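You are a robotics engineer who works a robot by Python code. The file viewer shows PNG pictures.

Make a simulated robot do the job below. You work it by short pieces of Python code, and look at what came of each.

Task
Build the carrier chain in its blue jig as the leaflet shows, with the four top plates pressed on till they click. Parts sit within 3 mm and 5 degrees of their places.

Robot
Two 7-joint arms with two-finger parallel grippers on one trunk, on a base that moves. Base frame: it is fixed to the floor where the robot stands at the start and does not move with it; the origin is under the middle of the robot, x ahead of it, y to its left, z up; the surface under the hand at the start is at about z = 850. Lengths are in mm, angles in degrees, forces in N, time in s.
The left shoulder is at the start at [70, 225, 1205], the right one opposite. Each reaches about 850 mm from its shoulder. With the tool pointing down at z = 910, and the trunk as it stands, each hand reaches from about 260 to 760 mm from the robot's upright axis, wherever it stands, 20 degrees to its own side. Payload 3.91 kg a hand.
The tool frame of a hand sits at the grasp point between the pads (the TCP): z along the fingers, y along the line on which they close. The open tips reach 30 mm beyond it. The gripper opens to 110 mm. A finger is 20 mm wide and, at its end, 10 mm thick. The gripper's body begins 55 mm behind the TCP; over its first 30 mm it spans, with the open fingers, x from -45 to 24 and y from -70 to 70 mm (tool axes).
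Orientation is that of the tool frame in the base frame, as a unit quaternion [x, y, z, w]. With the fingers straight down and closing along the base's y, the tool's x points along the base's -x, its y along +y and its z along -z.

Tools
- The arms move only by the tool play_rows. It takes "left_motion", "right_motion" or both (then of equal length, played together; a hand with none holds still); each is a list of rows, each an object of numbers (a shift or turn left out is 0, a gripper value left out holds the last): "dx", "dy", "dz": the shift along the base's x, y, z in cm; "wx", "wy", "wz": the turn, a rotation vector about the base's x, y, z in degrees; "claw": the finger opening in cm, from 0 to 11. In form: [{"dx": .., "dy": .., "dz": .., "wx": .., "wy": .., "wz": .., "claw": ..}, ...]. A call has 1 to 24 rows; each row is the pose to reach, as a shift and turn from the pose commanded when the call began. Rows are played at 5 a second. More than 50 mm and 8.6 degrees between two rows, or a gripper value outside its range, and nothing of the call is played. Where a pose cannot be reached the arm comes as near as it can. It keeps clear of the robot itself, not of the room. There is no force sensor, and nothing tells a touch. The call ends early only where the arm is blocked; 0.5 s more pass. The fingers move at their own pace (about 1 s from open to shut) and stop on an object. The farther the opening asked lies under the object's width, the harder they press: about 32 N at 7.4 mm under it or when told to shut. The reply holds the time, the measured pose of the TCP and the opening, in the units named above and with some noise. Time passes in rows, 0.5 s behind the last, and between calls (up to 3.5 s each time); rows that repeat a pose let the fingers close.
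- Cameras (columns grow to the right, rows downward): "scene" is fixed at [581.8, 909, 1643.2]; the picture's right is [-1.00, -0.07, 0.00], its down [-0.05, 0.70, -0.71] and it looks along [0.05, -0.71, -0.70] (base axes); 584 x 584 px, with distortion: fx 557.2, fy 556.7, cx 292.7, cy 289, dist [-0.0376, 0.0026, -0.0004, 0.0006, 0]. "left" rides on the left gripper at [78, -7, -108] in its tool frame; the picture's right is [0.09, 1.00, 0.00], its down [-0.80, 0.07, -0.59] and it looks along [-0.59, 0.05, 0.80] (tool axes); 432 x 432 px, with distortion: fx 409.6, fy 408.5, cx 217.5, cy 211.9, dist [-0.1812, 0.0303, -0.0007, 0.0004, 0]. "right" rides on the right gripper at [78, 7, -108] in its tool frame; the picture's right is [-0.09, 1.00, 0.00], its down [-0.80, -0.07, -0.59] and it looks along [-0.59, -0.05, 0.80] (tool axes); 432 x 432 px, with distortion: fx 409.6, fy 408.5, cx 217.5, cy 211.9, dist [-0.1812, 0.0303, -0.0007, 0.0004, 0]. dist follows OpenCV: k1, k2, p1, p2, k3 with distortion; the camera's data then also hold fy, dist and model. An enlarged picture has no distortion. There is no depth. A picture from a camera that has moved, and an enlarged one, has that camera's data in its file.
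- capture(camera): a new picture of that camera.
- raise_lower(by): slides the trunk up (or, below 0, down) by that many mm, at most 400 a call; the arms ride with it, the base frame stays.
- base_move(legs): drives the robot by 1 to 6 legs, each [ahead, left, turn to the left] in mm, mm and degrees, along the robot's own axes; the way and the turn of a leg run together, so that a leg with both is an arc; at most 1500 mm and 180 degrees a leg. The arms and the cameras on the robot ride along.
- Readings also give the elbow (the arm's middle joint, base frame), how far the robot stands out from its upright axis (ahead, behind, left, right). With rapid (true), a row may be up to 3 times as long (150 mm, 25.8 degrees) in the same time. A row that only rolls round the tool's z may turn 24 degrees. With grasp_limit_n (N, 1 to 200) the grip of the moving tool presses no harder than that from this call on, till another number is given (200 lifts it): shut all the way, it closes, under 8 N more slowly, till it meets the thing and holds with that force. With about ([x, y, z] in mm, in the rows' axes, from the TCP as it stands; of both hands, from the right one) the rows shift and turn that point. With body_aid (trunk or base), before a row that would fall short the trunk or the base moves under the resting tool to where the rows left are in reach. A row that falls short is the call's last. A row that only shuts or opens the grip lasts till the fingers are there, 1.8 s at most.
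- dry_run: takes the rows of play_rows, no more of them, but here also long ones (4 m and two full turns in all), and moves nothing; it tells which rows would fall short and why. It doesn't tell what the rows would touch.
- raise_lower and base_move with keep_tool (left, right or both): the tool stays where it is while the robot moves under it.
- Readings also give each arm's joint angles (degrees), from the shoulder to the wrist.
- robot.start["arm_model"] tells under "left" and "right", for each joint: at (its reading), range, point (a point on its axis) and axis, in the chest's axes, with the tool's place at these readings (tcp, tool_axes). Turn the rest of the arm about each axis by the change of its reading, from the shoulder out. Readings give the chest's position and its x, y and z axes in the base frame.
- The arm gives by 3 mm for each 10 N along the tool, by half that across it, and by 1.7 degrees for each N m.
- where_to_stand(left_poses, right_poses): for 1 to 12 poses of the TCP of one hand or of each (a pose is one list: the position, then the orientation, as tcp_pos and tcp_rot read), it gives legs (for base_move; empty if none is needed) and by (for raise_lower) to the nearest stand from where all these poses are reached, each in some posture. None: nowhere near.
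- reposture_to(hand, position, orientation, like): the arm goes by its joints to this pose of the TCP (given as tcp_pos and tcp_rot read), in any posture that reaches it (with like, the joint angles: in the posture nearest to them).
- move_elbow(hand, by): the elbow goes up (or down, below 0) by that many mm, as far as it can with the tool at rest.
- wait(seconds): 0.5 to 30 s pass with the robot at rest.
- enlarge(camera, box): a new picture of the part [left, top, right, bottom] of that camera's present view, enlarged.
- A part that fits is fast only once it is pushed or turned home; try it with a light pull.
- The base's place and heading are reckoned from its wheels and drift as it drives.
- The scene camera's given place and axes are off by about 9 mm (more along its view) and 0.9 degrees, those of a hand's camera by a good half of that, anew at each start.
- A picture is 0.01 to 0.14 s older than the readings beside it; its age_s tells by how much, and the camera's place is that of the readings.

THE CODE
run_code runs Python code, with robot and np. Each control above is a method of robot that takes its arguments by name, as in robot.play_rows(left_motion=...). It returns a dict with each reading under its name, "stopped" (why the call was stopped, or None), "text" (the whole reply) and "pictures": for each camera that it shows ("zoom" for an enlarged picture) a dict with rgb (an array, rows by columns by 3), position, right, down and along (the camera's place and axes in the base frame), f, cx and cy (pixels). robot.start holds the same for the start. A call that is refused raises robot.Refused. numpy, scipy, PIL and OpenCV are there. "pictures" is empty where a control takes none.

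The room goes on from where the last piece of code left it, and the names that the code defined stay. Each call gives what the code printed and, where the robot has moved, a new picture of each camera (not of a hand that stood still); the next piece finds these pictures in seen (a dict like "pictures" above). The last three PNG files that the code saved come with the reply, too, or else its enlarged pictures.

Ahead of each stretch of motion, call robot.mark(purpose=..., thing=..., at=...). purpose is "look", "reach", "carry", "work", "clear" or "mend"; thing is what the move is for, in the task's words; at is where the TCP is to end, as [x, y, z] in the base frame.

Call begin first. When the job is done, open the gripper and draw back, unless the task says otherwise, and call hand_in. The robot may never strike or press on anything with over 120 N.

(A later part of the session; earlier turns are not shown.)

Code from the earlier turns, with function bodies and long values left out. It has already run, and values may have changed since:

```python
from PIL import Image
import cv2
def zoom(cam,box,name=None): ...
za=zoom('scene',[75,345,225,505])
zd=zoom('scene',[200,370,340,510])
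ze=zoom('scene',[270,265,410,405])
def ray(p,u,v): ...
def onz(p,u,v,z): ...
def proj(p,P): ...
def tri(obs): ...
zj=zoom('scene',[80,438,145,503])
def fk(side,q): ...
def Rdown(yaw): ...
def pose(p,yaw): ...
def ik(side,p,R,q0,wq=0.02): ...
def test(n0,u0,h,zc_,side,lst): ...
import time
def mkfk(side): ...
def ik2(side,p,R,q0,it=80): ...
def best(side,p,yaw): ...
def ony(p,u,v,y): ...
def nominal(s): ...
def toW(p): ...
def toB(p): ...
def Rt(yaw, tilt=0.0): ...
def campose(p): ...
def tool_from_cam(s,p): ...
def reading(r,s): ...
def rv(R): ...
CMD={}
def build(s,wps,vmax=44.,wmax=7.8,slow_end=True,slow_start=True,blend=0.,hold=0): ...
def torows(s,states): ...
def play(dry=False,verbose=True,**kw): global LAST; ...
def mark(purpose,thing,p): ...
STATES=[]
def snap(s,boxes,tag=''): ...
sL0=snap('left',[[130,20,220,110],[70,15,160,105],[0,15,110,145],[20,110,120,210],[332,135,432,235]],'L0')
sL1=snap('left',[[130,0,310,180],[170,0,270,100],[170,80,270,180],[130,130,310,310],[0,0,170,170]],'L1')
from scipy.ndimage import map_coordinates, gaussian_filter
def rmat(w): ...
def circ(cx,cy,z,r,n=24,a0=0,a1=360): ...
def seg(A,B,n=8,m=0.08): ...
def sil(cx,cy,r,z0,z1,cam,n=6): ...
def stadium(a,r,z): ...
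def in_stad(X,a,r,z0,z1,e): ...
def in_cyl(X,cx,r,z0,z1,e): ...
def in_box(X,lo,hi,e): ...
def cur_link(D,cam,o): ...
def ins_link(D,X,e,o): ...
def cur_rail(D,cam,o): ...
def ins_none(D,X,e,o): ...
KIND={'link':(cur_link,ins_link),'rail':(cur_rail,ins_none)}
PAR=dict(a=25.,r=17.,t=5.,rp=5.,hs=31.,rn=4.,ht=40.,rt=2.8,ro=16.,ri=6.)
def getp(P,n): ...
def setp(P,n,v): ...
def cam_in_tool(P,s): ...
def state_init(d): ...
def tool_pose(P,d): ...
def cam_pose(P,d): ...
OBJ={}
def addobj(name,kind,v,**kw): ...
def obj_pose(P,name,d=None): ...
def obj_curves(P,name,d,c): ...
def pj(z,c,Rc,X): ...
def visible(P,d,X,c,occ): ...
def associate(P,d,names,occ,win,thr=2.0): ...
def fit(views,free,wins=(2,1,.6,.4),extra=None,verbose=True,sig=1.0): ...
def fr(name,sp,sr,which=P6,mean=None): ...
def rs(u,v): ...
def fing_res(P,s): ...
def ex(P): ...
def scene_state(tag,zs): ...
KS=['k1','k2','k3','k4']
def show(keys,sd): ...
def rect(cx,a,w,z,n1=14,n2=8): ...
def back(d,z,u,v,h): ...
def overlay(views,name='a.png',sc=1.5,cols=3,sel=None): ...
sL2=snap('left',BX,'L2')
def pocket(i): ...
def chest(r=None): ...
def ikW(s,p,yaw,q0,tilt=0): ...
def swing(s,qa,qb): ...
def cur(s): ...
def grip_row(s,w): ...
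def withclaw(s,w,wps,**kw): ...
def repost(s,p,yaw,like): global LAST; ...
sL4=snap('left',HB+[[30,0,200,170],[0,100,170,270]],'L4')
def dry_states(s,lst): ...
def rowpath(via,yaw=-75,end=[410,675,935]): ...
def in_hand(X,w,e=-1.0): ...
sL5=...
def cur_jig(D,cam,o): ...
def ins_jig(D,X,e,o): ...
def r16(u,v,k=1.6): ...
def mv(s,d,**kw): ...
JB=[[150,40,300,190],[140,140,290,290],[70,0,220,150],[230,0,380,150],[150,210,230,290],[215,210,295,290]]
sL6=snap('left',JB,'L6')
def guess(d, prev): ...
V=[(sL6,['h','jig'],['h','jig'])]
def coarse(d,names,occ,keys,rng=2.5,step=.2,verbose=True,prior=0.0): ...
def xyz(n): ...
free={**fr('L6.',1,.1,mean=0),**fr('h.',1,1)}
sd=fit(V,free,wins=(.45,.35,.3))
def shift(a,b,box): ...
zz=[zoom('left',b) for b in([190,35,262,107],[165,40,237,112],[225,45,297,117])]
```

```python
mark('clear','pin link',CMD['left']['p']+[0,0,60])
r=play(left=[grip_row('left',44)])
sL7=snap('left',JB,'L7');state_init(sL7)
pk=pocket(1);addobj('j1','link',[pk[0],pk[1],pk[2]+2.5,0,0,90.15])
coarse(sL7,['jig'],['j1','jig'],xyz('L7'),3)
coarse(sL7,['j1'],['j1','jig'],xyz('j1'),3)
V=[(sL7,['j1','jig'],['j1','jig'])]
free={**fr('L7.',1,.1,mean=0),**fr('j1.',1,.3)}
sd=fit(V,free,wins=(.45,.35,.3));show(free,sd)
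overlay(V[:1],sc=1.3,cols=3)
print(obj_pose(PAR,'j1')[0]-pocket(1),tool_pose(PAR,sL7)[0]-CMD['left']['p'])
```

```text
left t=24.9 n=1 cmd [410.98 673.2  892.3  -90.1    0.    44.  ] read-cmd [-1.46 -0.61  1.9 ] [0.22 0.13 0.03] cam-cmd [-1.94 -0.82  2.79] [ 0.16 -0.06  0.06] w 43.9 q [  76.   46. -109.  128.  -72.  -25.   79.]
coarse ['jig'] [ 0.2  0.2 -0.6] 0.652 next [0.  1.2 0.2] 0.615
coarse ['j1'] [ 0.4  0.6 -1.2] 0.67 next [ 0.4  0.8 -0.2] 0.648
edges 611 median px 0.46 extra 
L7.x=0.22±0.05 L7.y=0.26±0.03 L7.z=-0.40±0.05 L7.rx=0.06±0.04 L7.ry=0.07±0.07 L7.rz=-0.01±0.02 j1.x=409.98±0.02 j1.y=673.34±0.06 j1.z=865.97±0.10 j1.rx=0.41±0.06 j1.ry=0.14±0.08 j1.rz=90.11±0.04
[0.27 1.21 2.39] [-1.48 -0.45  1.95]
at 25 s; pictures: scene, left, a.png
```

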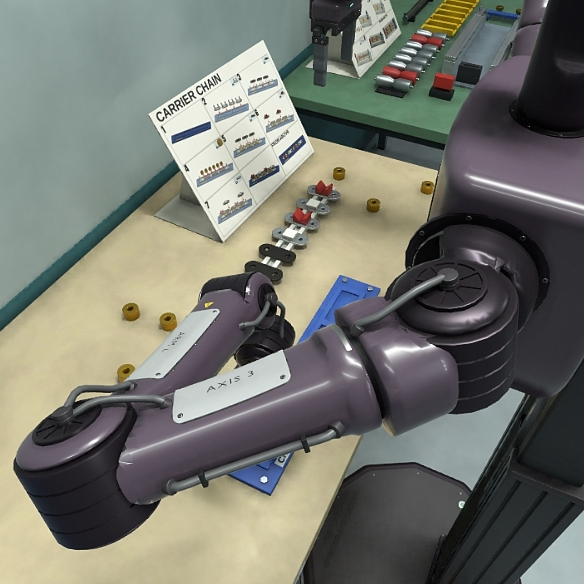

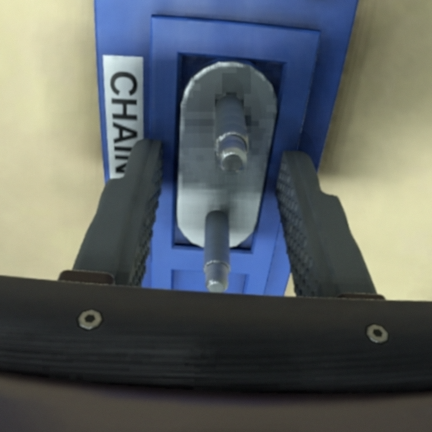

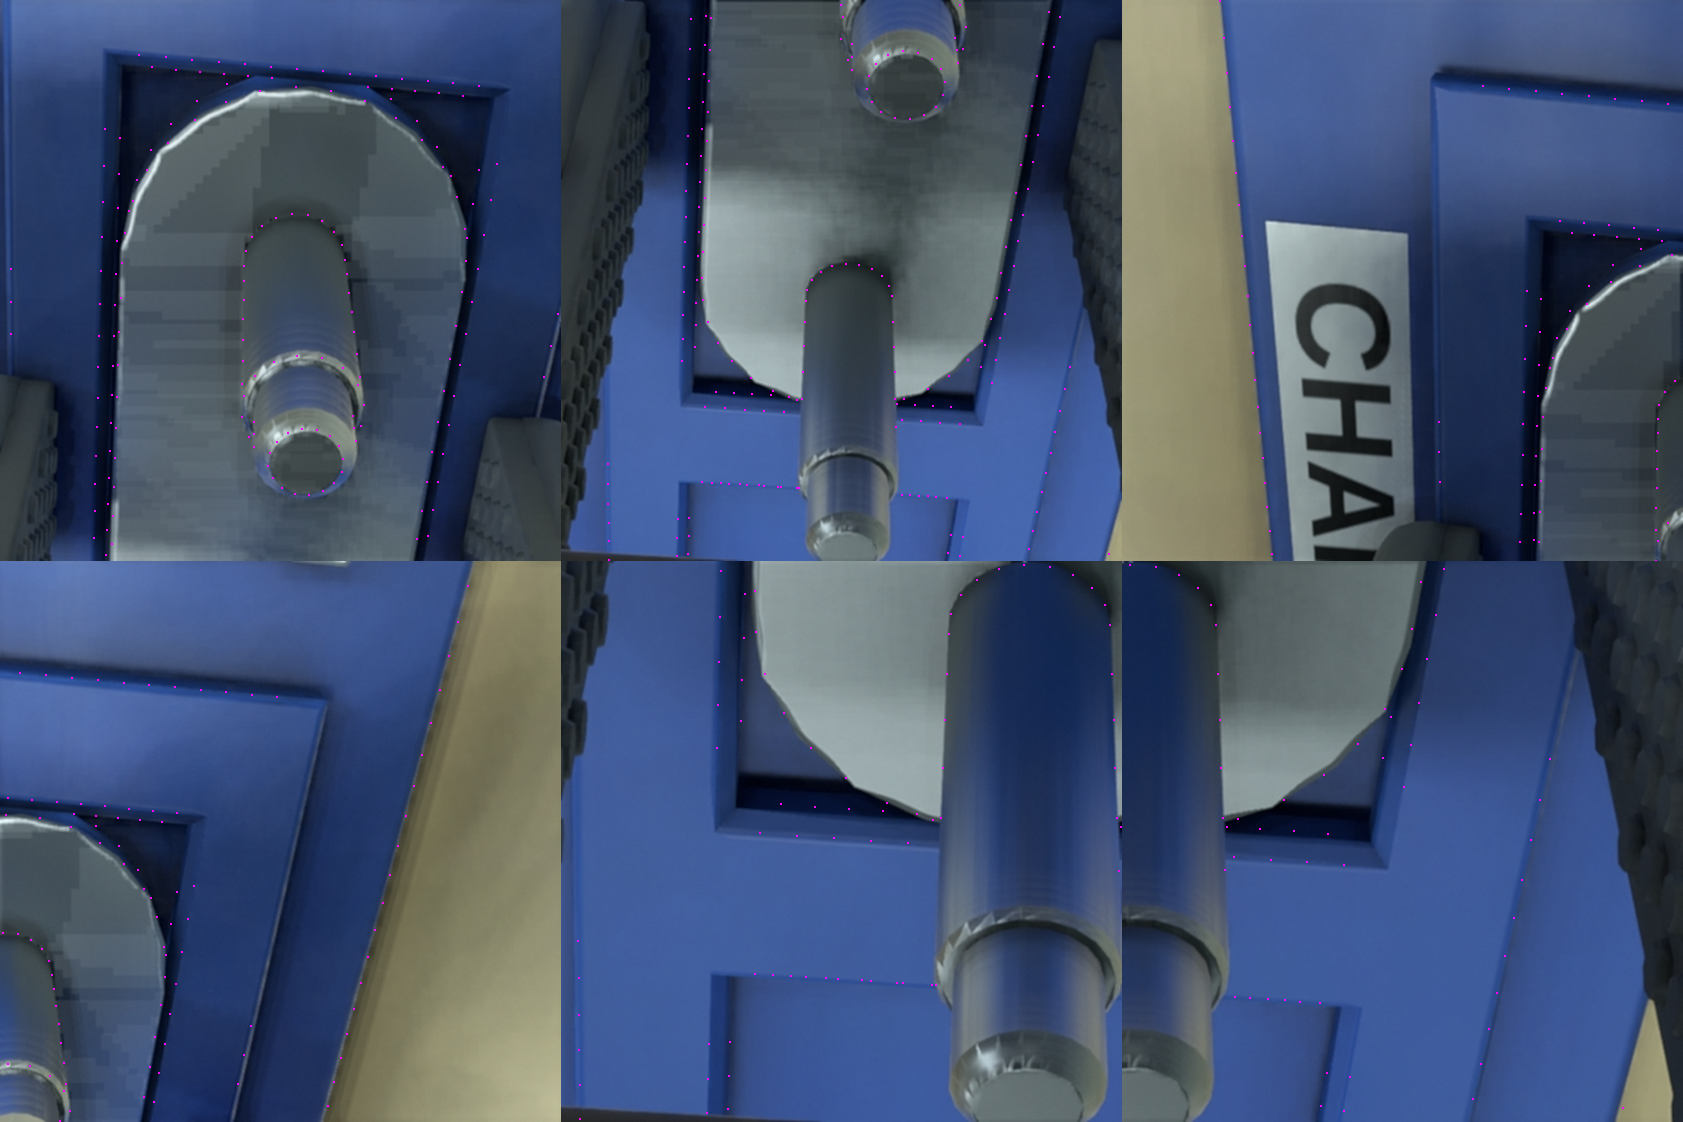

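```python
PAR.update(rs=4.9,rb=16.8,pd=4.)
def cur_link(D,cam,o):
    a,r=D['a'],D['r'];C=stadium(a,r,-.3)+stadium(a,D['rb'],-D['t']+.3)[:2]
    for x in(a,-a):
        C+=[circ(x,0,0,D['rp'],24),circ(x,0,D['ht'],D['rt'],24)]+sil(x,0,D['rp'],0,D['hs'],cam,8)+sil(x,0,D['rn'],D['hs']+1,D['ht']-1.5,cam,4)
    return C
KIND['link']=(cur_link,ins_link)
PAR['t']=6.
sS=scene_state('S',[zj,za,zd,ze])
V=[(sL0,KS+['rail'],KS),(sL1,KS[:3]+['rail'],KS),(sL2,KS[:2]+['rail'],KS),(sS,KS+['rail','jig'],KS+['jig']),(sL4,['jig'],['h','jig']),(sL5,['jig'],['h','jig']),(sL7,['j1','jig'],['j1','jig'])]
free={**fr('left.m',4,.5,mean=0),**fr('S.',15,1,mean=0),'zr':(None,20),'fx':(10,.5),'fw':(0,1),**fr('rail.',5,2,('x','rz')),**fr('jig.',3,1,('x','y','z','rz')),**fr('j1.',3,1,('x','y','z','rz'))}
for t_ in('L0','L1','L2','L4','L5','L7'):free.update(fr(t_+'.',.6,.08,mean=0))
for n in KS:free.update(fr(n+'.',5,3,('x','y','rz')))
free.update({k:(None,1) for k in('r','rb','rp','rn','ht','rt','ro','ri','oa','ow','bw','bw2')});free.update({k:(None,.1) for k in('la','lw','ch')})
PAR['j1.rx']=PAR['j1.ry']=0.
def ex2(P):
    p,R=obj_pose(P,'jig');return np.r_[fing_res(P,'left'),(obj_pose(P,'j1')[0]-(p+R@[150,0,0]))[:2]/.15]
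t0=time.time();sd=fit(V,free,wins=(.6,.45,.35),extra=ex2);print(time.time()-t0);show(free,sd)
print(obj_pose(PAR,'j1')[0]-pocket(1))
overlay(V[-1:],sc=1.3,cols=3)
```

```text
edges 6542 median px 0.32 extra [-0.1 -0.5 -0.   0.7  0.6  0.8 -0.9 -1.   0.4 -0.   0.4 -0.   2.3  4.2]
11.176414489746094
left.mx=1.63±0.25 left.my=-1.47±0.16 left.mz=0.08±0.40 left.mrx=-0.00±0.04 left.mry=0.09±0.04 left.mrz=-0.09±0.05 S.x=-9.61±0.83 S.y=0.18±0.59 S.z=1.25±0.80 S.rx=0.39±0.04 S.ry=0.98±0.06 S.rz=-0.05±0.06 zr=861.21±0.52 fx=9.55±0.06 fw=0.87±0.15 rail.x=592.74±0.86 rail.rz=0.25±0.06 jig.x=409.97±0.36 jig.y=522.04±0.29 jig.z=863.90±0.50 jig.rz=90.16±0.06 j1.x=409.88±0.29 j1.y=672.67±0.30 j1.z=865.43±0.51 j1.rz=90.08±0.07 L0.x=0.08±0.34 L0.y=-0.14±0.32 L0.z=0.41±0.32 L0.rx=0.07±0.05 L0.ry=0.04±0.05 L0.rz=0.05±0.04 L1.x=0.34±0.29 L1.y=-0.54±0.30 L1.z=-0.28±0.30 L1.rx=0.01±0.05 L1.ry=0.03±0.04 L1.rz=0.07±0.04 L2.x=-0.21±0.29 L2.y=0.42±0.30 L2.z=-0.83±0.31 L2.rx=0.04±0.04 L2.ry=0.05±0.05 L2.rz=-0.04±0.04 L4.x=-0.17±0.30 L4.y=0.42±0.30 L4.z=1.53±0.33 L4.rx=-0.07±0.07 L4.ry=0.05±0.07 L4.rz=-0.04±0.04 L5.x=-0.09±0.29 L5.y=-0.38±0.30 L5.z=-0.66±0.30 L5.rx=-0.03±0.05 L5.ry=0.04±0.07 L5.rz=-0.01±0.04 L7.x=0.04±0.29 L7.y=0.26±0.30 L7.z=-0.17±0.30 L7.rx=-0.03±0.04 L7.ry=0.02±0.05 L7.rz=-0.02±0.04 k1.x=589.19±0.30 k1.y=832.86±0.29 k1.rz=0.20±0.06 k2.x=589.45±0.29 k2.y=772.79±0.29 k2.rz=0.19±0.07 k3.x=589.69±0.30 k3.y=712.70±0.30 k3.rz=0.26±0.08 k4.x=589.89±0.31 k4.y=652.68±0.31 k4.rz=0.23±0.11 r=16.83±0.01 rb=16.89±0.02 rp=4.97±0.01 rn=4.00±0.01 ht=38.99±0.06 rt=2.87±0.01 ro=16.94±0.02 ri=7.19±0.02 oa=205.10±0.03 ow=27.64±0.02 bw=47.61±0.03 bw2=39.49±0.03 la=42.40±0.02 lw=17.26±0.02 ch=1.39±0.01
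[0.34 0.63 1.53]
at 25 s; pictures: a.png
```

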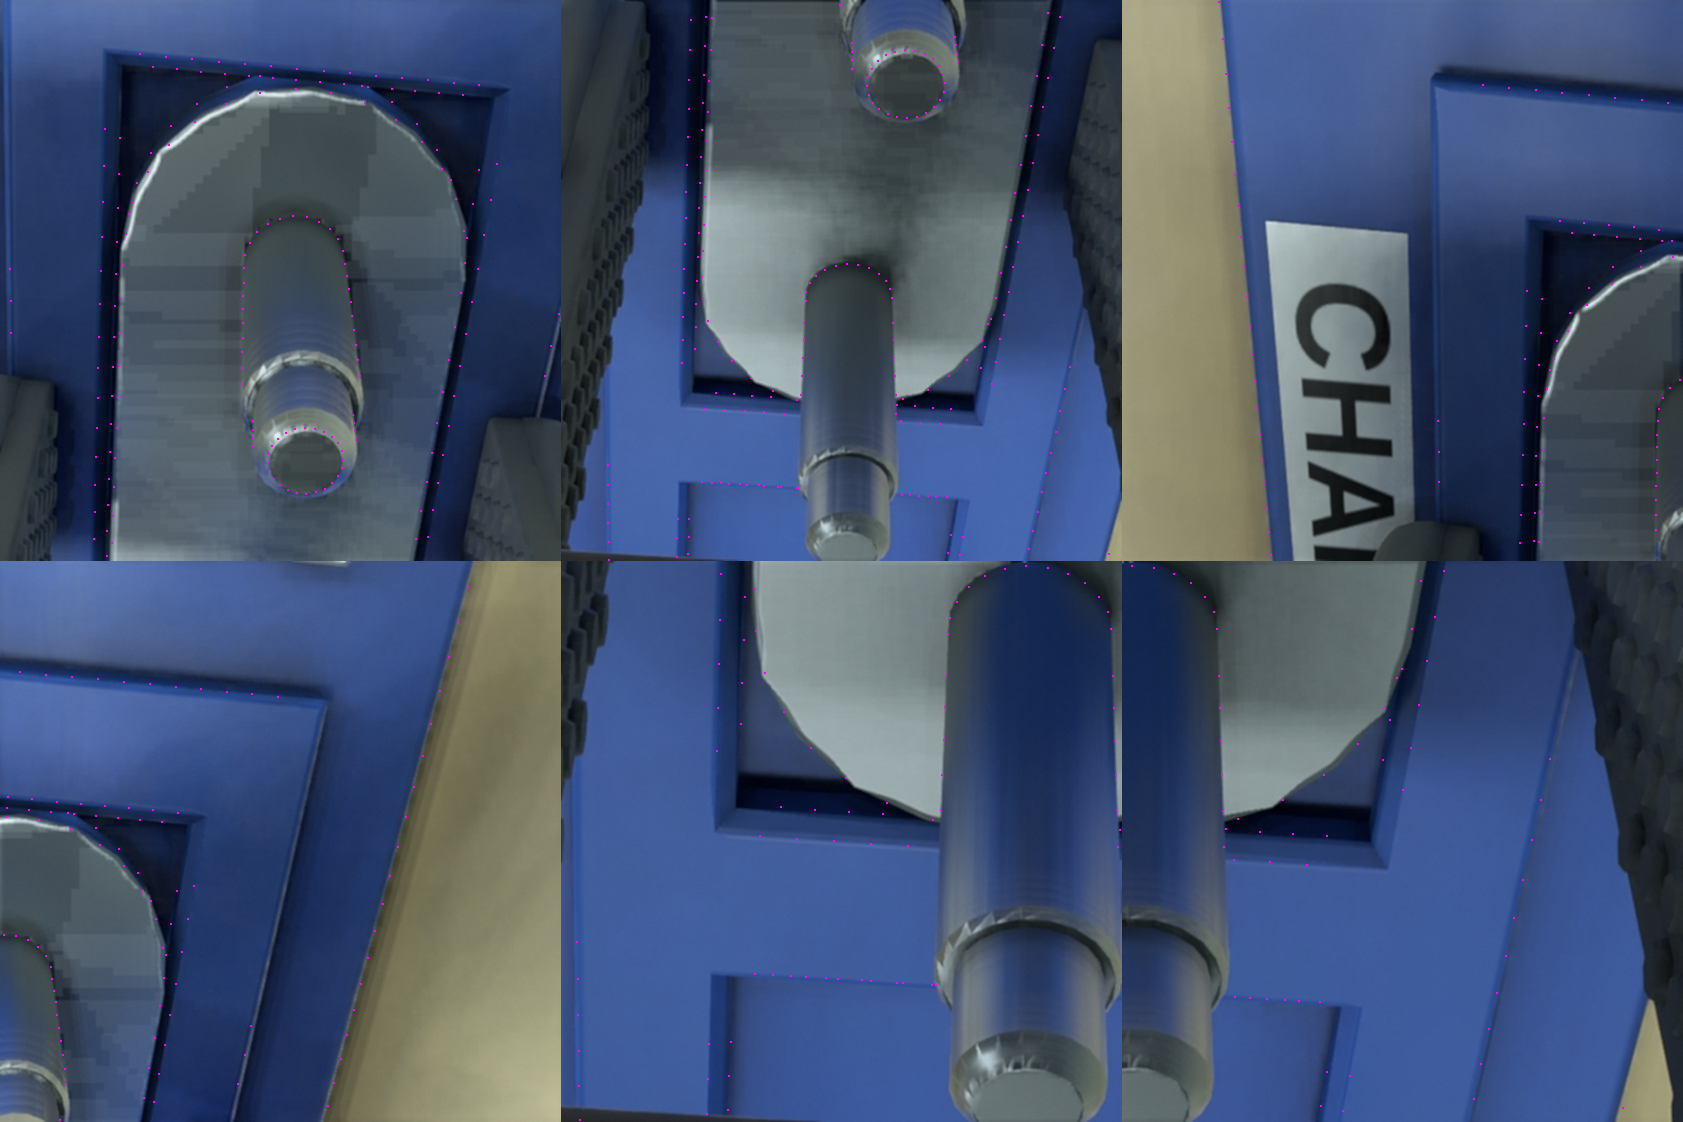

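```python
def in_hand(X,w,e=-1.0):
    Y=np.abs(X[...,1])-w/2;x=np.abs(X[...,0]);z=X[...,2]
    f=(x<10.5-e)&(Y>.2+e)&(z<30-e)&(Y<np.where(z>8,12.5,21)-e)|((x<14-e)&(Y>4)&(Y<24-e)&(z<10))
    return f|((z<-54)&(X[...,0]<24.5)&(np.abs(X[...,1])<75))
CNT=[10]
def look(s,boxes,names,occ,rng=3.,extra_free={},held=None,wins=(.5,.4,.3),step=.25):
    CNT[0]+=1;tag=s[0].upper()+str(CNT[0]);d=snap(s,boxes,tag);state_init(d)
    if held:coarse(d,[held],occ,xyz(held),1.5,step=.15,prior=.004)
    coarse(d,names,occ,xyz(tag),rng,step=step,prior=.001)
    free={**fr(tag+'.',1,.06,mean=0),**extra_free}
    if held:free.update({**fr(held+'.',.5,.5,('x','y','z','rz')),**fr(held+'.',0,.15,('rx','ry'))})
    d['V']=[(d,names+([held] if held else []),occ)]
    sd=fit(d['V'],free,wins=wins,sig=2.);d['free']=free
    print(tag,'corr',getp(PAR,tag+'.'),'true-cmd',tool_pose(PAR,d)[0]-d['cmd']['p'],*(['held',getp(PAR,held+'.')] if held else []))
    return d
def yaw_of(R): return np.degrees(np.arctan2(R[1,0],R[0,0]))
def wrap(a): return (a+90)%180-90
def tool_yaw(d): return yaw_of(tool_pose(PAR,d)[1]@Rt(0).T)
def clear(s,thing,z,claw=None):
    mark('clear',thing,[*CMD[s]['p'][:2],z])
    wp=[dict(p=[*CMD[s]['p'][:2],z])]
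    p=withclaw(s,claw,wp,slow_end=False) if claw else build(s,wp,slow_end=False)
    return play(**{s:p})
def go(s,wps,**kw):
    p=build(s,wps,**kw);t=play(dry=True,**{s:p})
    if not t.startswith('every'): raise RuntimeError(t)
    return play(**{s:p})
GB=[[150,25,300,175],[145,130,295,280],[0,20,170,190],[262,20,432,190]]
clear('left','pin link',945)
k=obj_pose(PAR,'k2')[0]
mark('reach','pin link',k+[0,0,26])
go('left',[dict(p=[450,690,960],yaw=-70,blend=30),dict(p=[k[0]+.5,k[1],955],yaw=.2,claw=45,blend=22),dict(p=[k[0]+.5,k[1],903])])
d=look('left',GB,['k2','k3','rail'],['k2','k3','k4'])
print(k+[0,0,26]-tool_pose(PAR,d)[0],wrap(PAR['k2.rz']-tool_yaw(d)))
overlay(d['V'],sc=1,cols=4)
```

```text
left t=25.8 n=2 cmd [410.98 673.2  945.   -90.1    0.    44.  ] read-cmd [0.46 1.58 2.  ] [0.22 0.13 0.03] cam-cmd [-1.44  0.81  2.3 ] [0.07 0.05 0.08] w 44.3 q [  91.   46. -114.  135.  -73.  -15.   87.]
left t=29.0 n=14 cmd [589.95 772.79 903.     0.2    0.    45.  ] read-cmd [ 0.07 -0.72  0.3 ] [ 0.09  0.13 -0.15] cam-cmd [ 0.28 -0.33  0.44] [ 0.18  0.13 -0.23] w 44.3 q [  87.   49. -111.   96.  -67.   -5.  137.]
coarse ['k2', 'k3', 'rail'] [ 0.25  0.5  -0.5 ] 0.686 next [ 0.75  0.5  -1.5 ] 0.627
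edges 466 median px 0.41 extra 
L11 corr [ 0.24  0.44 -0.45  0.    0.04  0.04] true-cmd [ 0.41 -0.08 -0.08]
[-0.91  0.08 -9.71] 0.1418782705052024
at 29 s; pictures: scene, left, a.png
```

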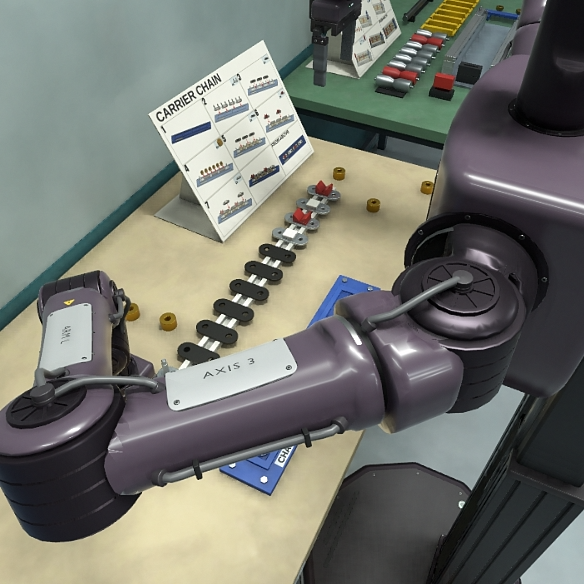

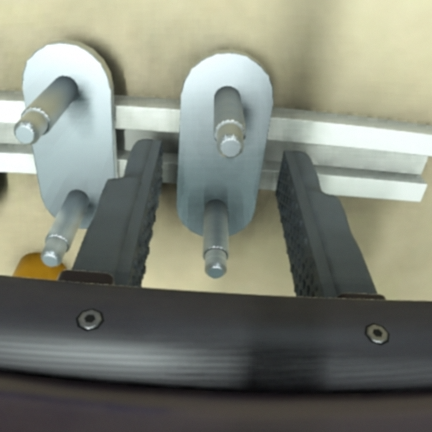

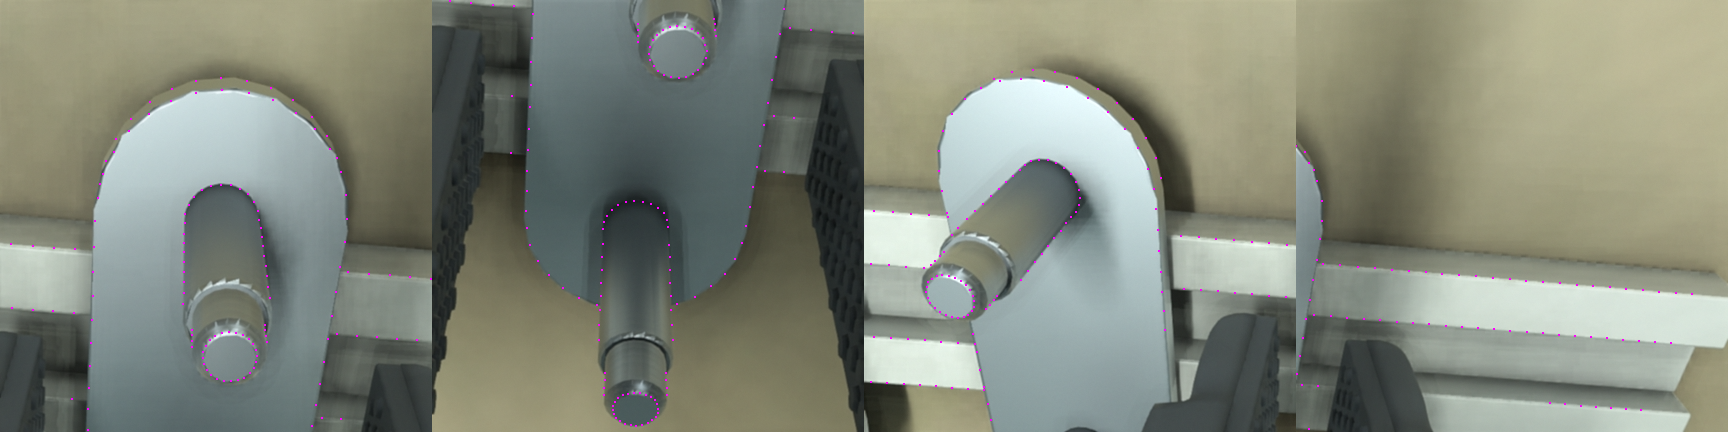

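```python
def grab(s,dlt,dyaw=0,w=24,**kw):
    a=mv(s,np.array(dlt)*[1,1,.6],yaw=dyaw);b=mv(s,dlt,yaw=dyaw);c=b.copy();c[5]=w
    return play(**{s:[a,b,b,c]},**kw)
grab('left',k+[0,0,25.8]-tool_pose(PAR,d)[0])
pk=pocket(2);mark('carry','pin link',pk+[0,0,31])
c=CMD['left']['p']
go('left',[dict(p=[c[0],c[1],960],blend=22),dict(p=[425,pk[1]+8,958],yaw=-84,blend=25),dict(p=[pk[0]+1.2,pk[1]+.8,901],yaw=-89.85)])
addobj('h','link',[0,0,-25.8,0,0,0],held=True)
d=look('left',JB,['jig','j1'],['h','jig','j1'],held='h')
def held_err(d,tgt,yaw):
    p,R=obj_pose(PAR,'h',d);return tgt-p,wrap(yaw-yaw_of(R))
print(held_err(d,pk,PAR['jig.rz']))
overlay(d['V'],sc=1.2,cols=3)
```

```text
left t=30.3 n=4 cmd [589.04 772.87 893.09   0.2    0.    24.  ] read-cmd [-0.76  0.54  0.21] [-0.02  0.11 -0.26] cam-cmd [-0.66 -0.4   1.12] [ 0.1   0.15 -0.27] w 33.1 q [  87.   48. -113.   95.  -65.   -5.  137.]
left t=33.8 n=15 cmd [411.03 572.84 901.   -89.85   0.    24.  ] read-cmd [-2.18  0.33  0.6 ] [-0.19 -0.29  0.13] cam-cmd [-1.65  0.09  0.35] [-0.1  -0.12  0.12] w 33.1 q [  87.   20. -116.  121.  -68.  -17.   99.]
coarse ['h'] [ 1.2 -0.  -0.3] 0.661 next [ 0.9  -0.    0.75] 0.642
coarse ['jig', 'j1'] [ 0.5   0.25 -1.  ] 0.65 next [0.5 0.5 0. ] 0.598
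edges 593 median px 0.42 extra 
L12 corr [ 0.56  0.39 -0.72  0.03 -0.   -0.02] true-cmd [-1.36  0.6  -0.25] held [  1.13   0.   -26.01  -0.14   0.17   0.18]
(array([  0.05,  -0.22, -10.84]), np.float64(-0.2766944046378512))
at 34 s; pictures: scene, left, a.png
```

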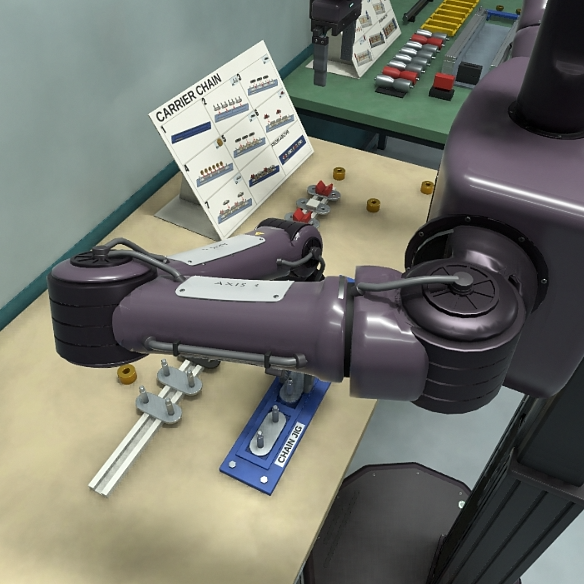

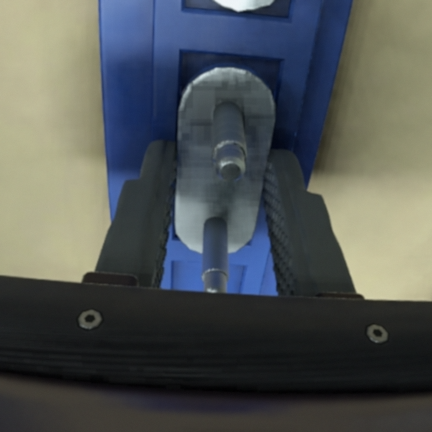

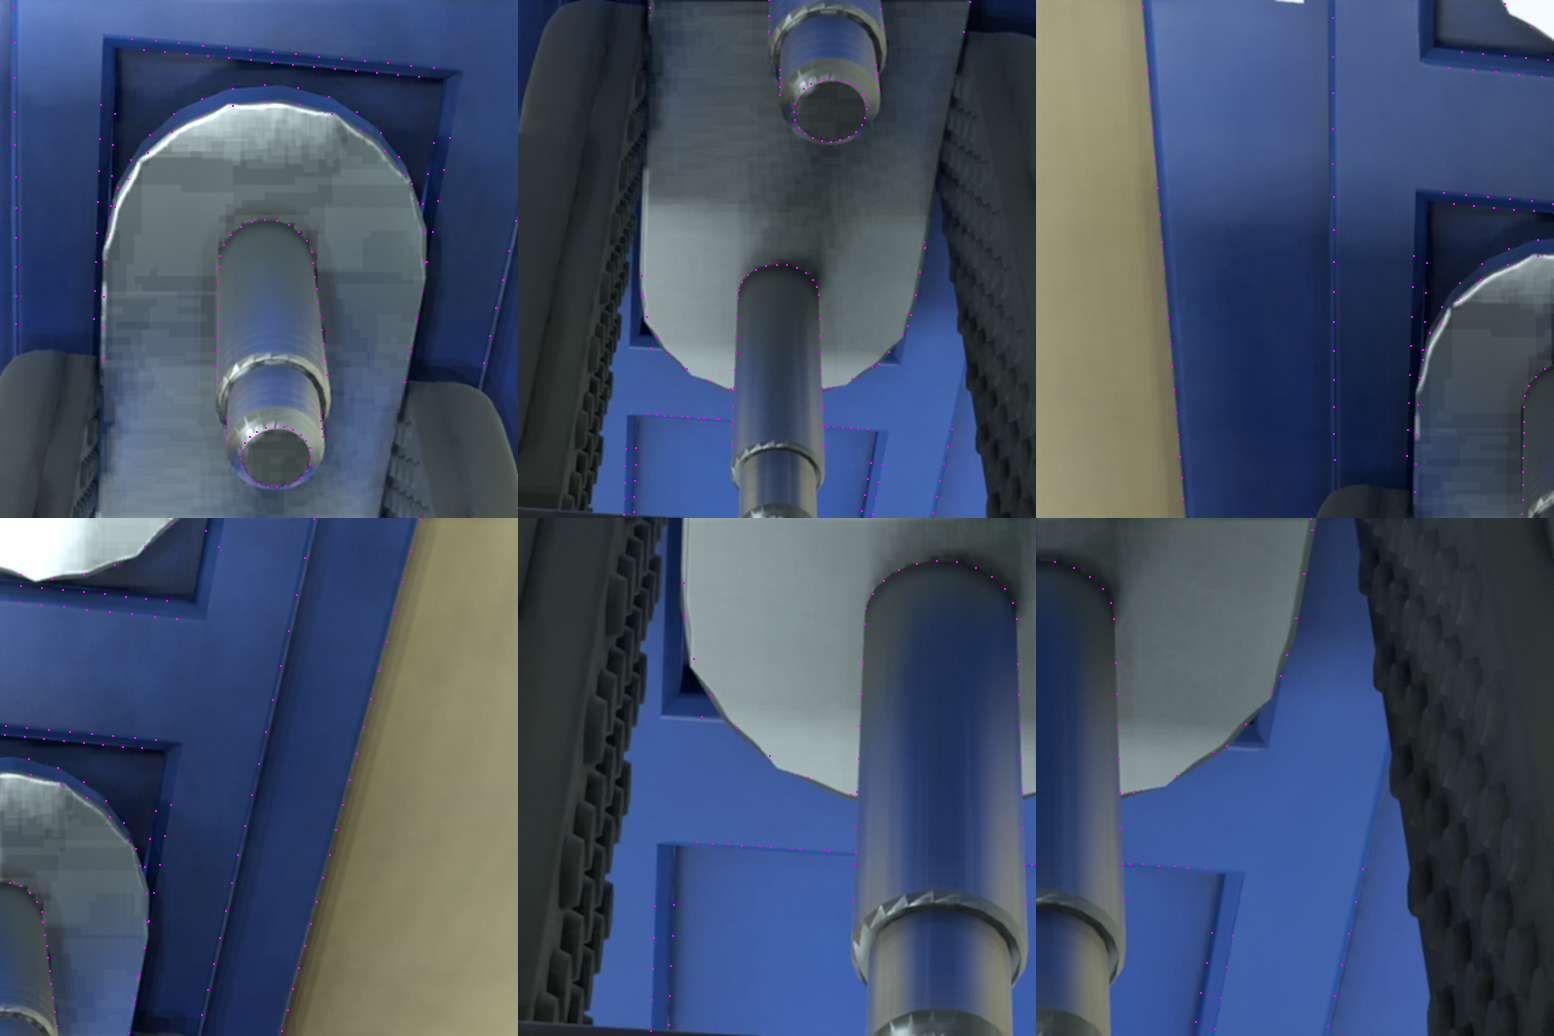

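```python
def seat_link(i,d):
    pk=pocket(i);e,ey=held_err(d,pk,PAR['jig.rz']);dz=-(tool_pose(PAR,d)[0][2]-30-pk[2])-.3
    play(left=[mv('left',[e[0],e[1],dz*.55],yaw=ey),mv('left',[e[0],e[1],dz],yaw=ey)])
    js=[f'j{k}' for k in range(1,i)]
    d=look('left',JB,['jig'],['h','jig']+js,held='h');e,ey=held_err(d,pk,PAR['jig.rz']);print('err',e,ey)
    if np.abs(e[:2]).max()>1.0 or abs(ey)>1 or e[2]<-6.2: overlay(d['V'],sc=1.2,cols=3);return False
    mark('clear','pin link',CMD['left']['p']+[0,0,55])
    play(left=[grip_row('left',44)])
    n=f'j{i}';addobj(n,'link',[pk[0],pk[1],pk[2]+1.6,0,0,PAR['jig.rz']])
    d=look('left',JB,['jig',n],['jig',n]+js,extra_free={**fr(n+'.',.5,.3,('x','y','z','rz'))})
    print('seat',obj_pose(PAR,n)[0]-pk,PAR[n+'.rz']);overlay(d['V'],sc=1.2,cols=3,sel=[0,1,5]);return True
print(seat_link(2,d))
```

```text
left t=34.5 n=2 cmd [411.08 572.62 893.85 -90.13   0.    24.  ] read-cmd [-0.29  0.8   1.65] [ 0.    0.   -0.01] cam-cmd [-0.06 -0.82  1.18] [-0.09 -0.03 -0.02] w 33.1 q [  86.   19. -117.  120.  -67.  -17.   98.]
coarse ['h'] [-0.15 -0.    0.3 ] 0.703 next [ 0.3 -0.  -0.6] 0.671
coarse ['jig'] [-0.75  0.   -0.5 ] 0.647 next [-0.75  0.25  0.5 ] 0.582
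edges 583 median px 0.45 extra 
L13 corr [-0.67  0.07 -0.3   0.01  0.   -0.01] true-cmd [-0.85  0.07  1.11] held [  1.01  -0.02 -25.74  -0.21   0.25   0.2 ]
err [-0.39  0.37 -5.32] 0.11199869201675483
left t=36.5 n=1 cmd [411.08 572.62 893.85 -90.13   0.    44.  ] read-cmd [0.73 0.68 1.45] [ 0.1  -0.06 -0.01] cam-cmd [-0.52  1.1   1.68] [-0.02  0.   -0.02] w 44.4 q [  86.   20. -117.  120.  -67.  -17.   98.]
coarse ['jig', 'j2'] [-0.5 -0.5 -1. ] 0.636 next [-0.5  -1.25 -1.75] 0.614
edges 731 median px 0.5 extra 
L14 corr [-0.61 -0.31 -0.89 -0.01 -0.01 -0.  ] true-cmd [-0.5   0.58  0.67]
seat [-0.05  0.69  2.31] 89.96856226346956
True
at 36 s; pictures: scene, left, a.png
```

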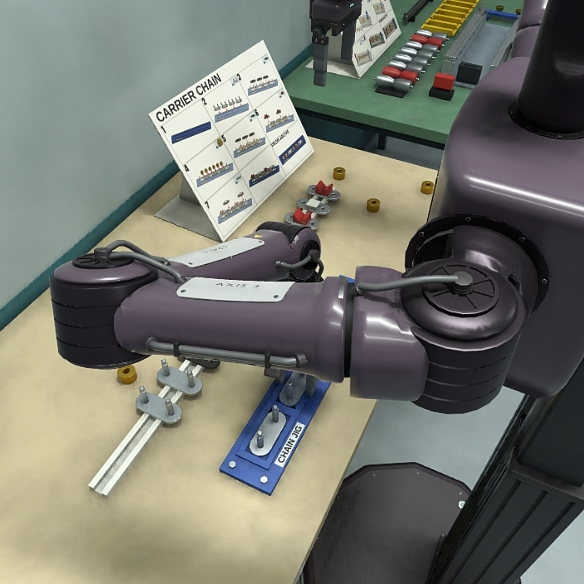

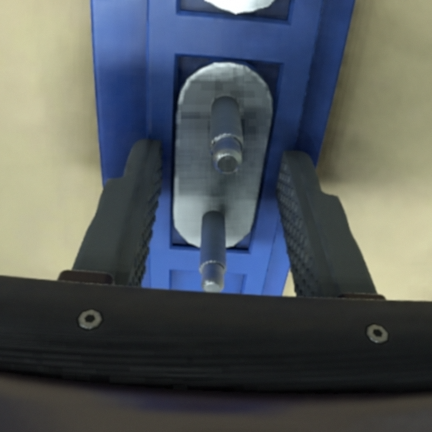

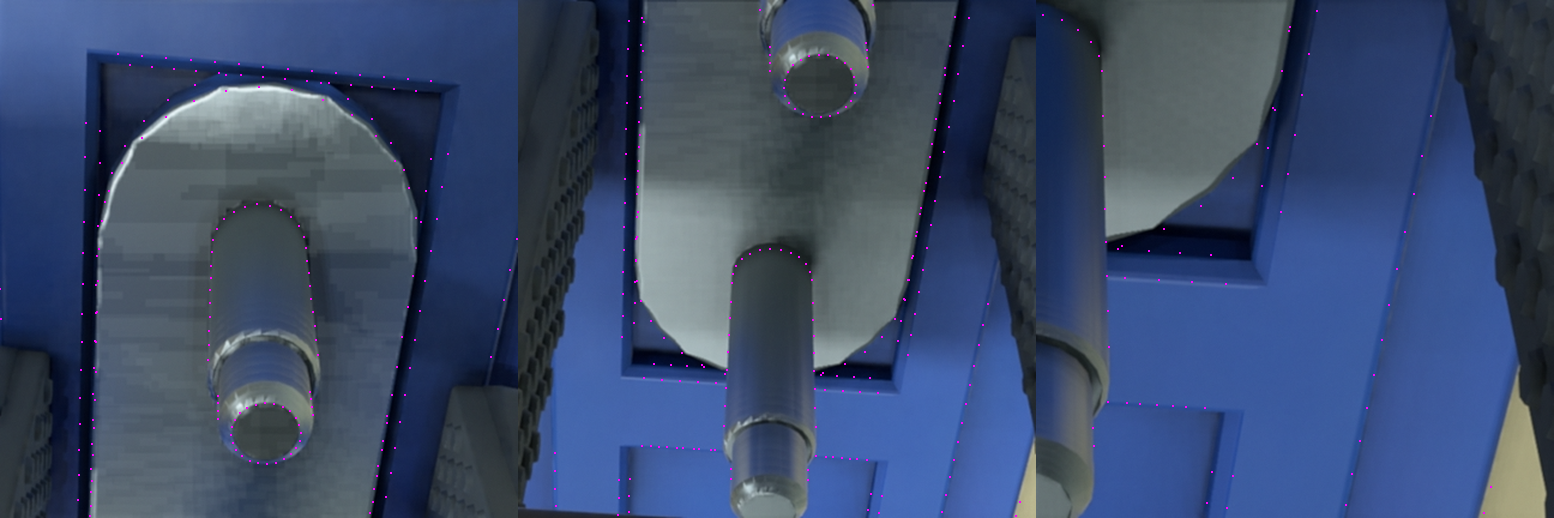

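```python
d=STATES[-1]
for dd,n in((sL7,'j1'),(d,'j2')):
    sv=dict(PAR);i=int(n[1])
    coarse(dd,[n],[n,'jig'],xyz(n)[1:]+[n+'.rx'],[2,3,3],step=.1)
    free={**fr(n+'.',2,3)}
    sd=fit([(dd,[n],[n,'jig'])],free,wins=(.4,.3,.3));show(free,sd);print(obj_pose(PAR,n)[0]-pocket(i))
    if n=='j1':PAR.update(sv)
overlay(d['V'],'b.png',sc=1.3,cols=3,sel=[0,1,5])
zz=[zoom('left',b) for b in([190,35,262,107],[160,200,232,272],[205,200,277,272])]
Image.fromarray(np.clip(np.hstack([z['rgb'] for z in zz])*1.7,0,255).astype('uint8')).resize((1728,576),Image.LANCZOS).save('a.png')
z=zoom('scene',[245,365,335,455],'c.png')
```

```text
coarse ['j1'] [0.1 0.2 0.3] 0.699 next [0.6 1.  0.7] 0.678
edges 315 median px 0.5 extra 
j1.x=409.82±0.01 j1.y=673.13±0.05 j1.z=866.22±0.08 j1.rx=0.48±0.03 j1.ry=0.11±0.03 j1.rz=90.14±0.02
[0.27 1.09 2.32]
coarse ['j2'] [ 0.2 -0.5  0.5] 0.702 next [0.7 0.4 0.6] 0.678
edges 320 median px 0.52 extra 
j2.x=409.71±0.01 j2.y=573.24±0.05 j2.z=866.32±0.08 j2.rx=0.54±0.03 j2.ry=0.07±0.03 j2.rz=89.98±0.02
[-0.12  1.21  2.42]
at 36 s; pictures: b.png, a.png, c.png
```

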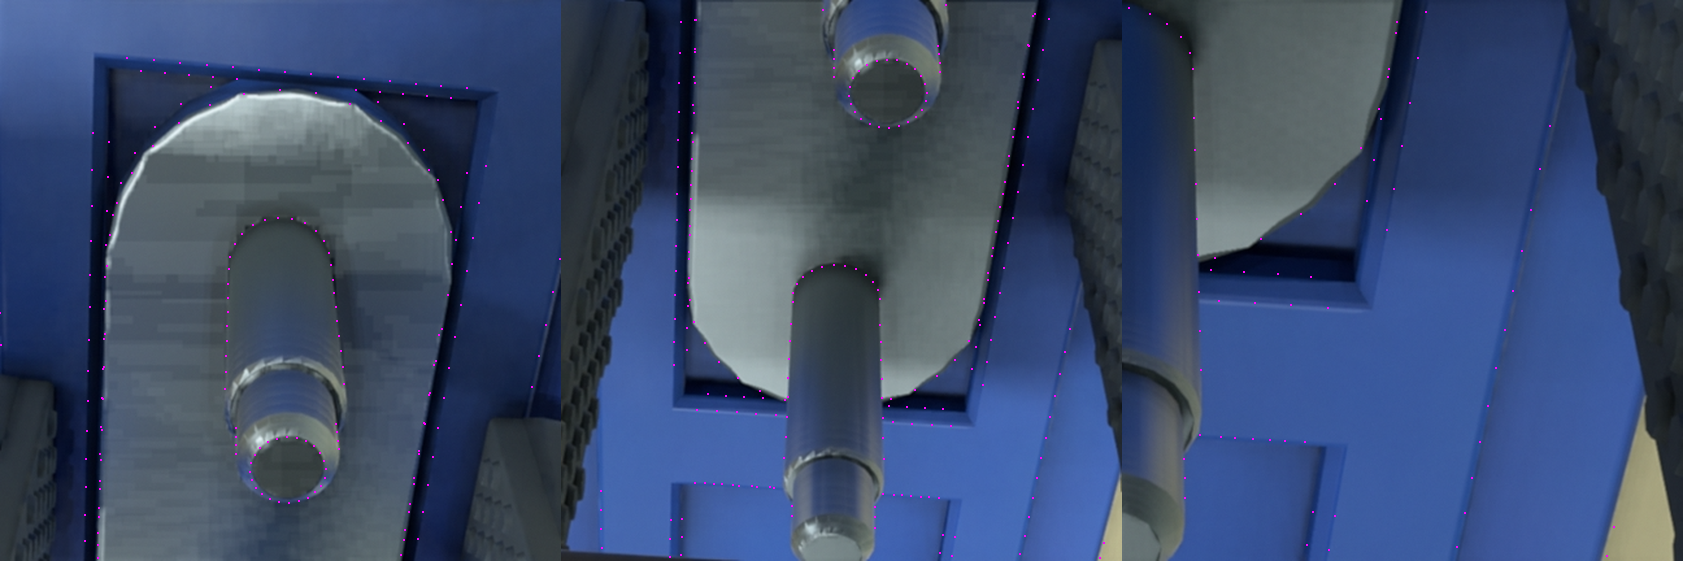

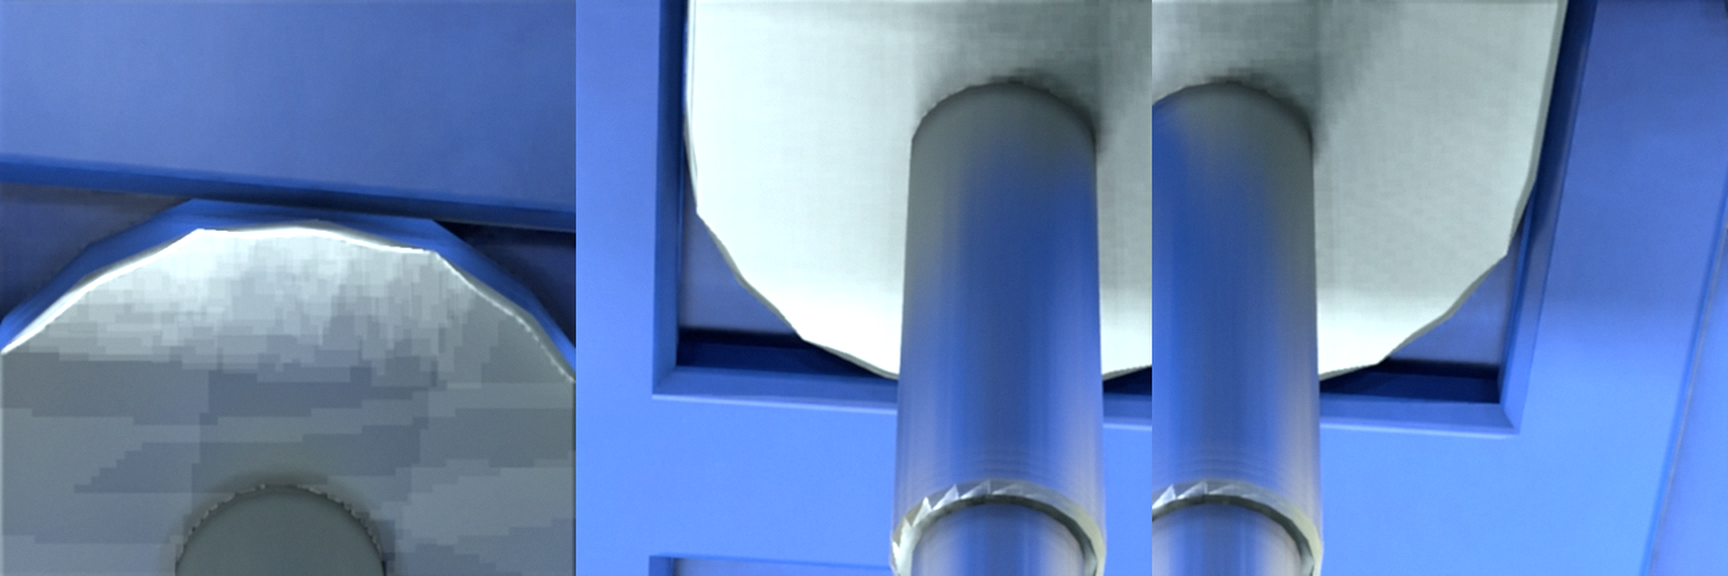

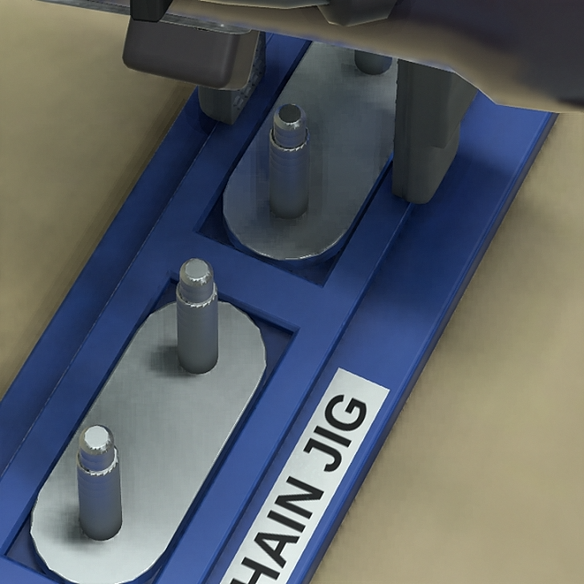

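```python
def seated(i):
    pk=pocket(i);addobj(f'j{i}','link',[pk[0],pk[1]+.2,pk[2]+1.7,0,0,PAR['jig.rz']])
seated(1);seated(2)
def fetch_link(i,offj=(1.2,0.,0.)):
    clear('left','pin link',945)
    k=obj_pose(PAR,f'k{i}')[0];c=CMD['left']['p']
    mark('reach','pin link',k+[0,0,26])
    go('left',[dict(p=[c[0]+40,c[1]+25,960],yaw=-70,blend=30),dict(p=[k[0],k[1],955],yaw=.3,claw=45,blend=22),dict(p=[k[0],k[1],902])])
    ks=[f'k{j}' for j in range(i,min(i+2,5))]
    d=look('left',GB,ks+['rail'],ks);overlay(d['V'],'b.png',sc=1,cols=4)
    e=k+[0,0,25.8]-tool_pose(PAR,d)[0];print('grasp step',e)
    assert np.abs(e[:2]).max()<3 and -13<e[2]<-5
    r=grab('left',e);assert 31<r['left_gripper_width']<35
    pk=pocket(i);mark('carry','pin link',pk+[0,0,31]);c=CMD['left']['p']
    go('left',[dict(p=[c[0],c[1],960],blend=22),dict(p=[425,pk[1]+8,958],yaw=-84,blend=25),dict(p=[pk[0]+offj[0],pk[1]+offj[1],901+offj[2]],yaw=-90.05)])
    addobj('h','link',[0,0,-25.8,0,0,0],held=True)
    d=look('left',JB,['jig'],['h','jig',f'j{i-1}'],held='h')
    print(held_err(d,pk,PAR['jig.rz']));overlay(d['V'],sc=1.2,cols=3);return d
OBJ['rail'].update(u0=520,u1=860)
d=fetch_link(3)
```

```text
left t=37.4 n=2 cmd [411.08 572.62 945.   -90.13   0.    44.  ] read-cmd [1.08 1.15 1.2 ] [ 0.1  -0.06 -0.01] cam-cmd [1.18 0.64 2.95] [-0.05  0.15  0.04] w 44.4 q [  92.   21. -112.  126.  -72.  -10.  103.]
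left t=41.5 n=15 cmd [589.69 712.7  902.     0.3    0.    45.  ] read-cmd [-0.54 -0.17  0.7 ] [ 0.16  0.38 -0.36] cam-cmd [ 1.66 -0.17  2.01] [ 0.07  0.3  -0.43] w 44.4 q [  89.   39. -114.   96.  -66.   -3.  146.]
coarse ['k3', 'k4', 'rail'] [ 0.75  0.   -1.  ] 0.684 next [ 1.25  0.   -2.  ] 0.627
edges 472 median px 0.4 extra 
L15 corr [ 0.72  0.01 -1.    0.   -0.01  0.07] true-cmd [ 1.28 -0.16  0.36]
grasp step [-1.28  0.16 -9.34]
left t=43.0 n=4 cmd [588.41 712.86 892.66   0.3    0.    24.  ] read-cmd [ 0.57 -0.19  0.84] [0.27 0.4  0.34] cam-cmd [ 1.15 -0.54  1.48] [ 0.25  0.37 -0.04] w 33.5 q [  88.   39. -114.   95.  -65.   -4.  146.]
left t=46.5 n=15 cmd [411.31 472.04 901.   -90.05   0.    24.  ] read-cmd [-1.04  0.51  0.8 ] [0.16 0.03 0.08] cam-cmd [-0.1  -0.03  3.18] [0.01 0.04 0.14] w 24.5 q [  89.   -2. -116.  107.  -65.   -8.  107.]
coarse ['h'] [ 0.15 -0.6  -0.15] 0.128 next [-0.6  -0.75 -1.05] 0.127
coarse ['jig'] [ 0.25 -1.   -0.75] 0.633 next [ 0.25 -0.75  0.25] 0.587
edges 281 median px 0.49 extra 
L16 corr [ 0.15 -0.89 -0.47  0.02  0.   -0.01] true-cmd [-0.42 -0.65  1.53] held [  0.17  -0.41 -26.04   0.     0.     0.11]
(array([ -0.36,   0.78, -12.58]), np.float64(0.0021136186211379027))
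at 46 s; pictures: scene, left, b.png, a.png
```

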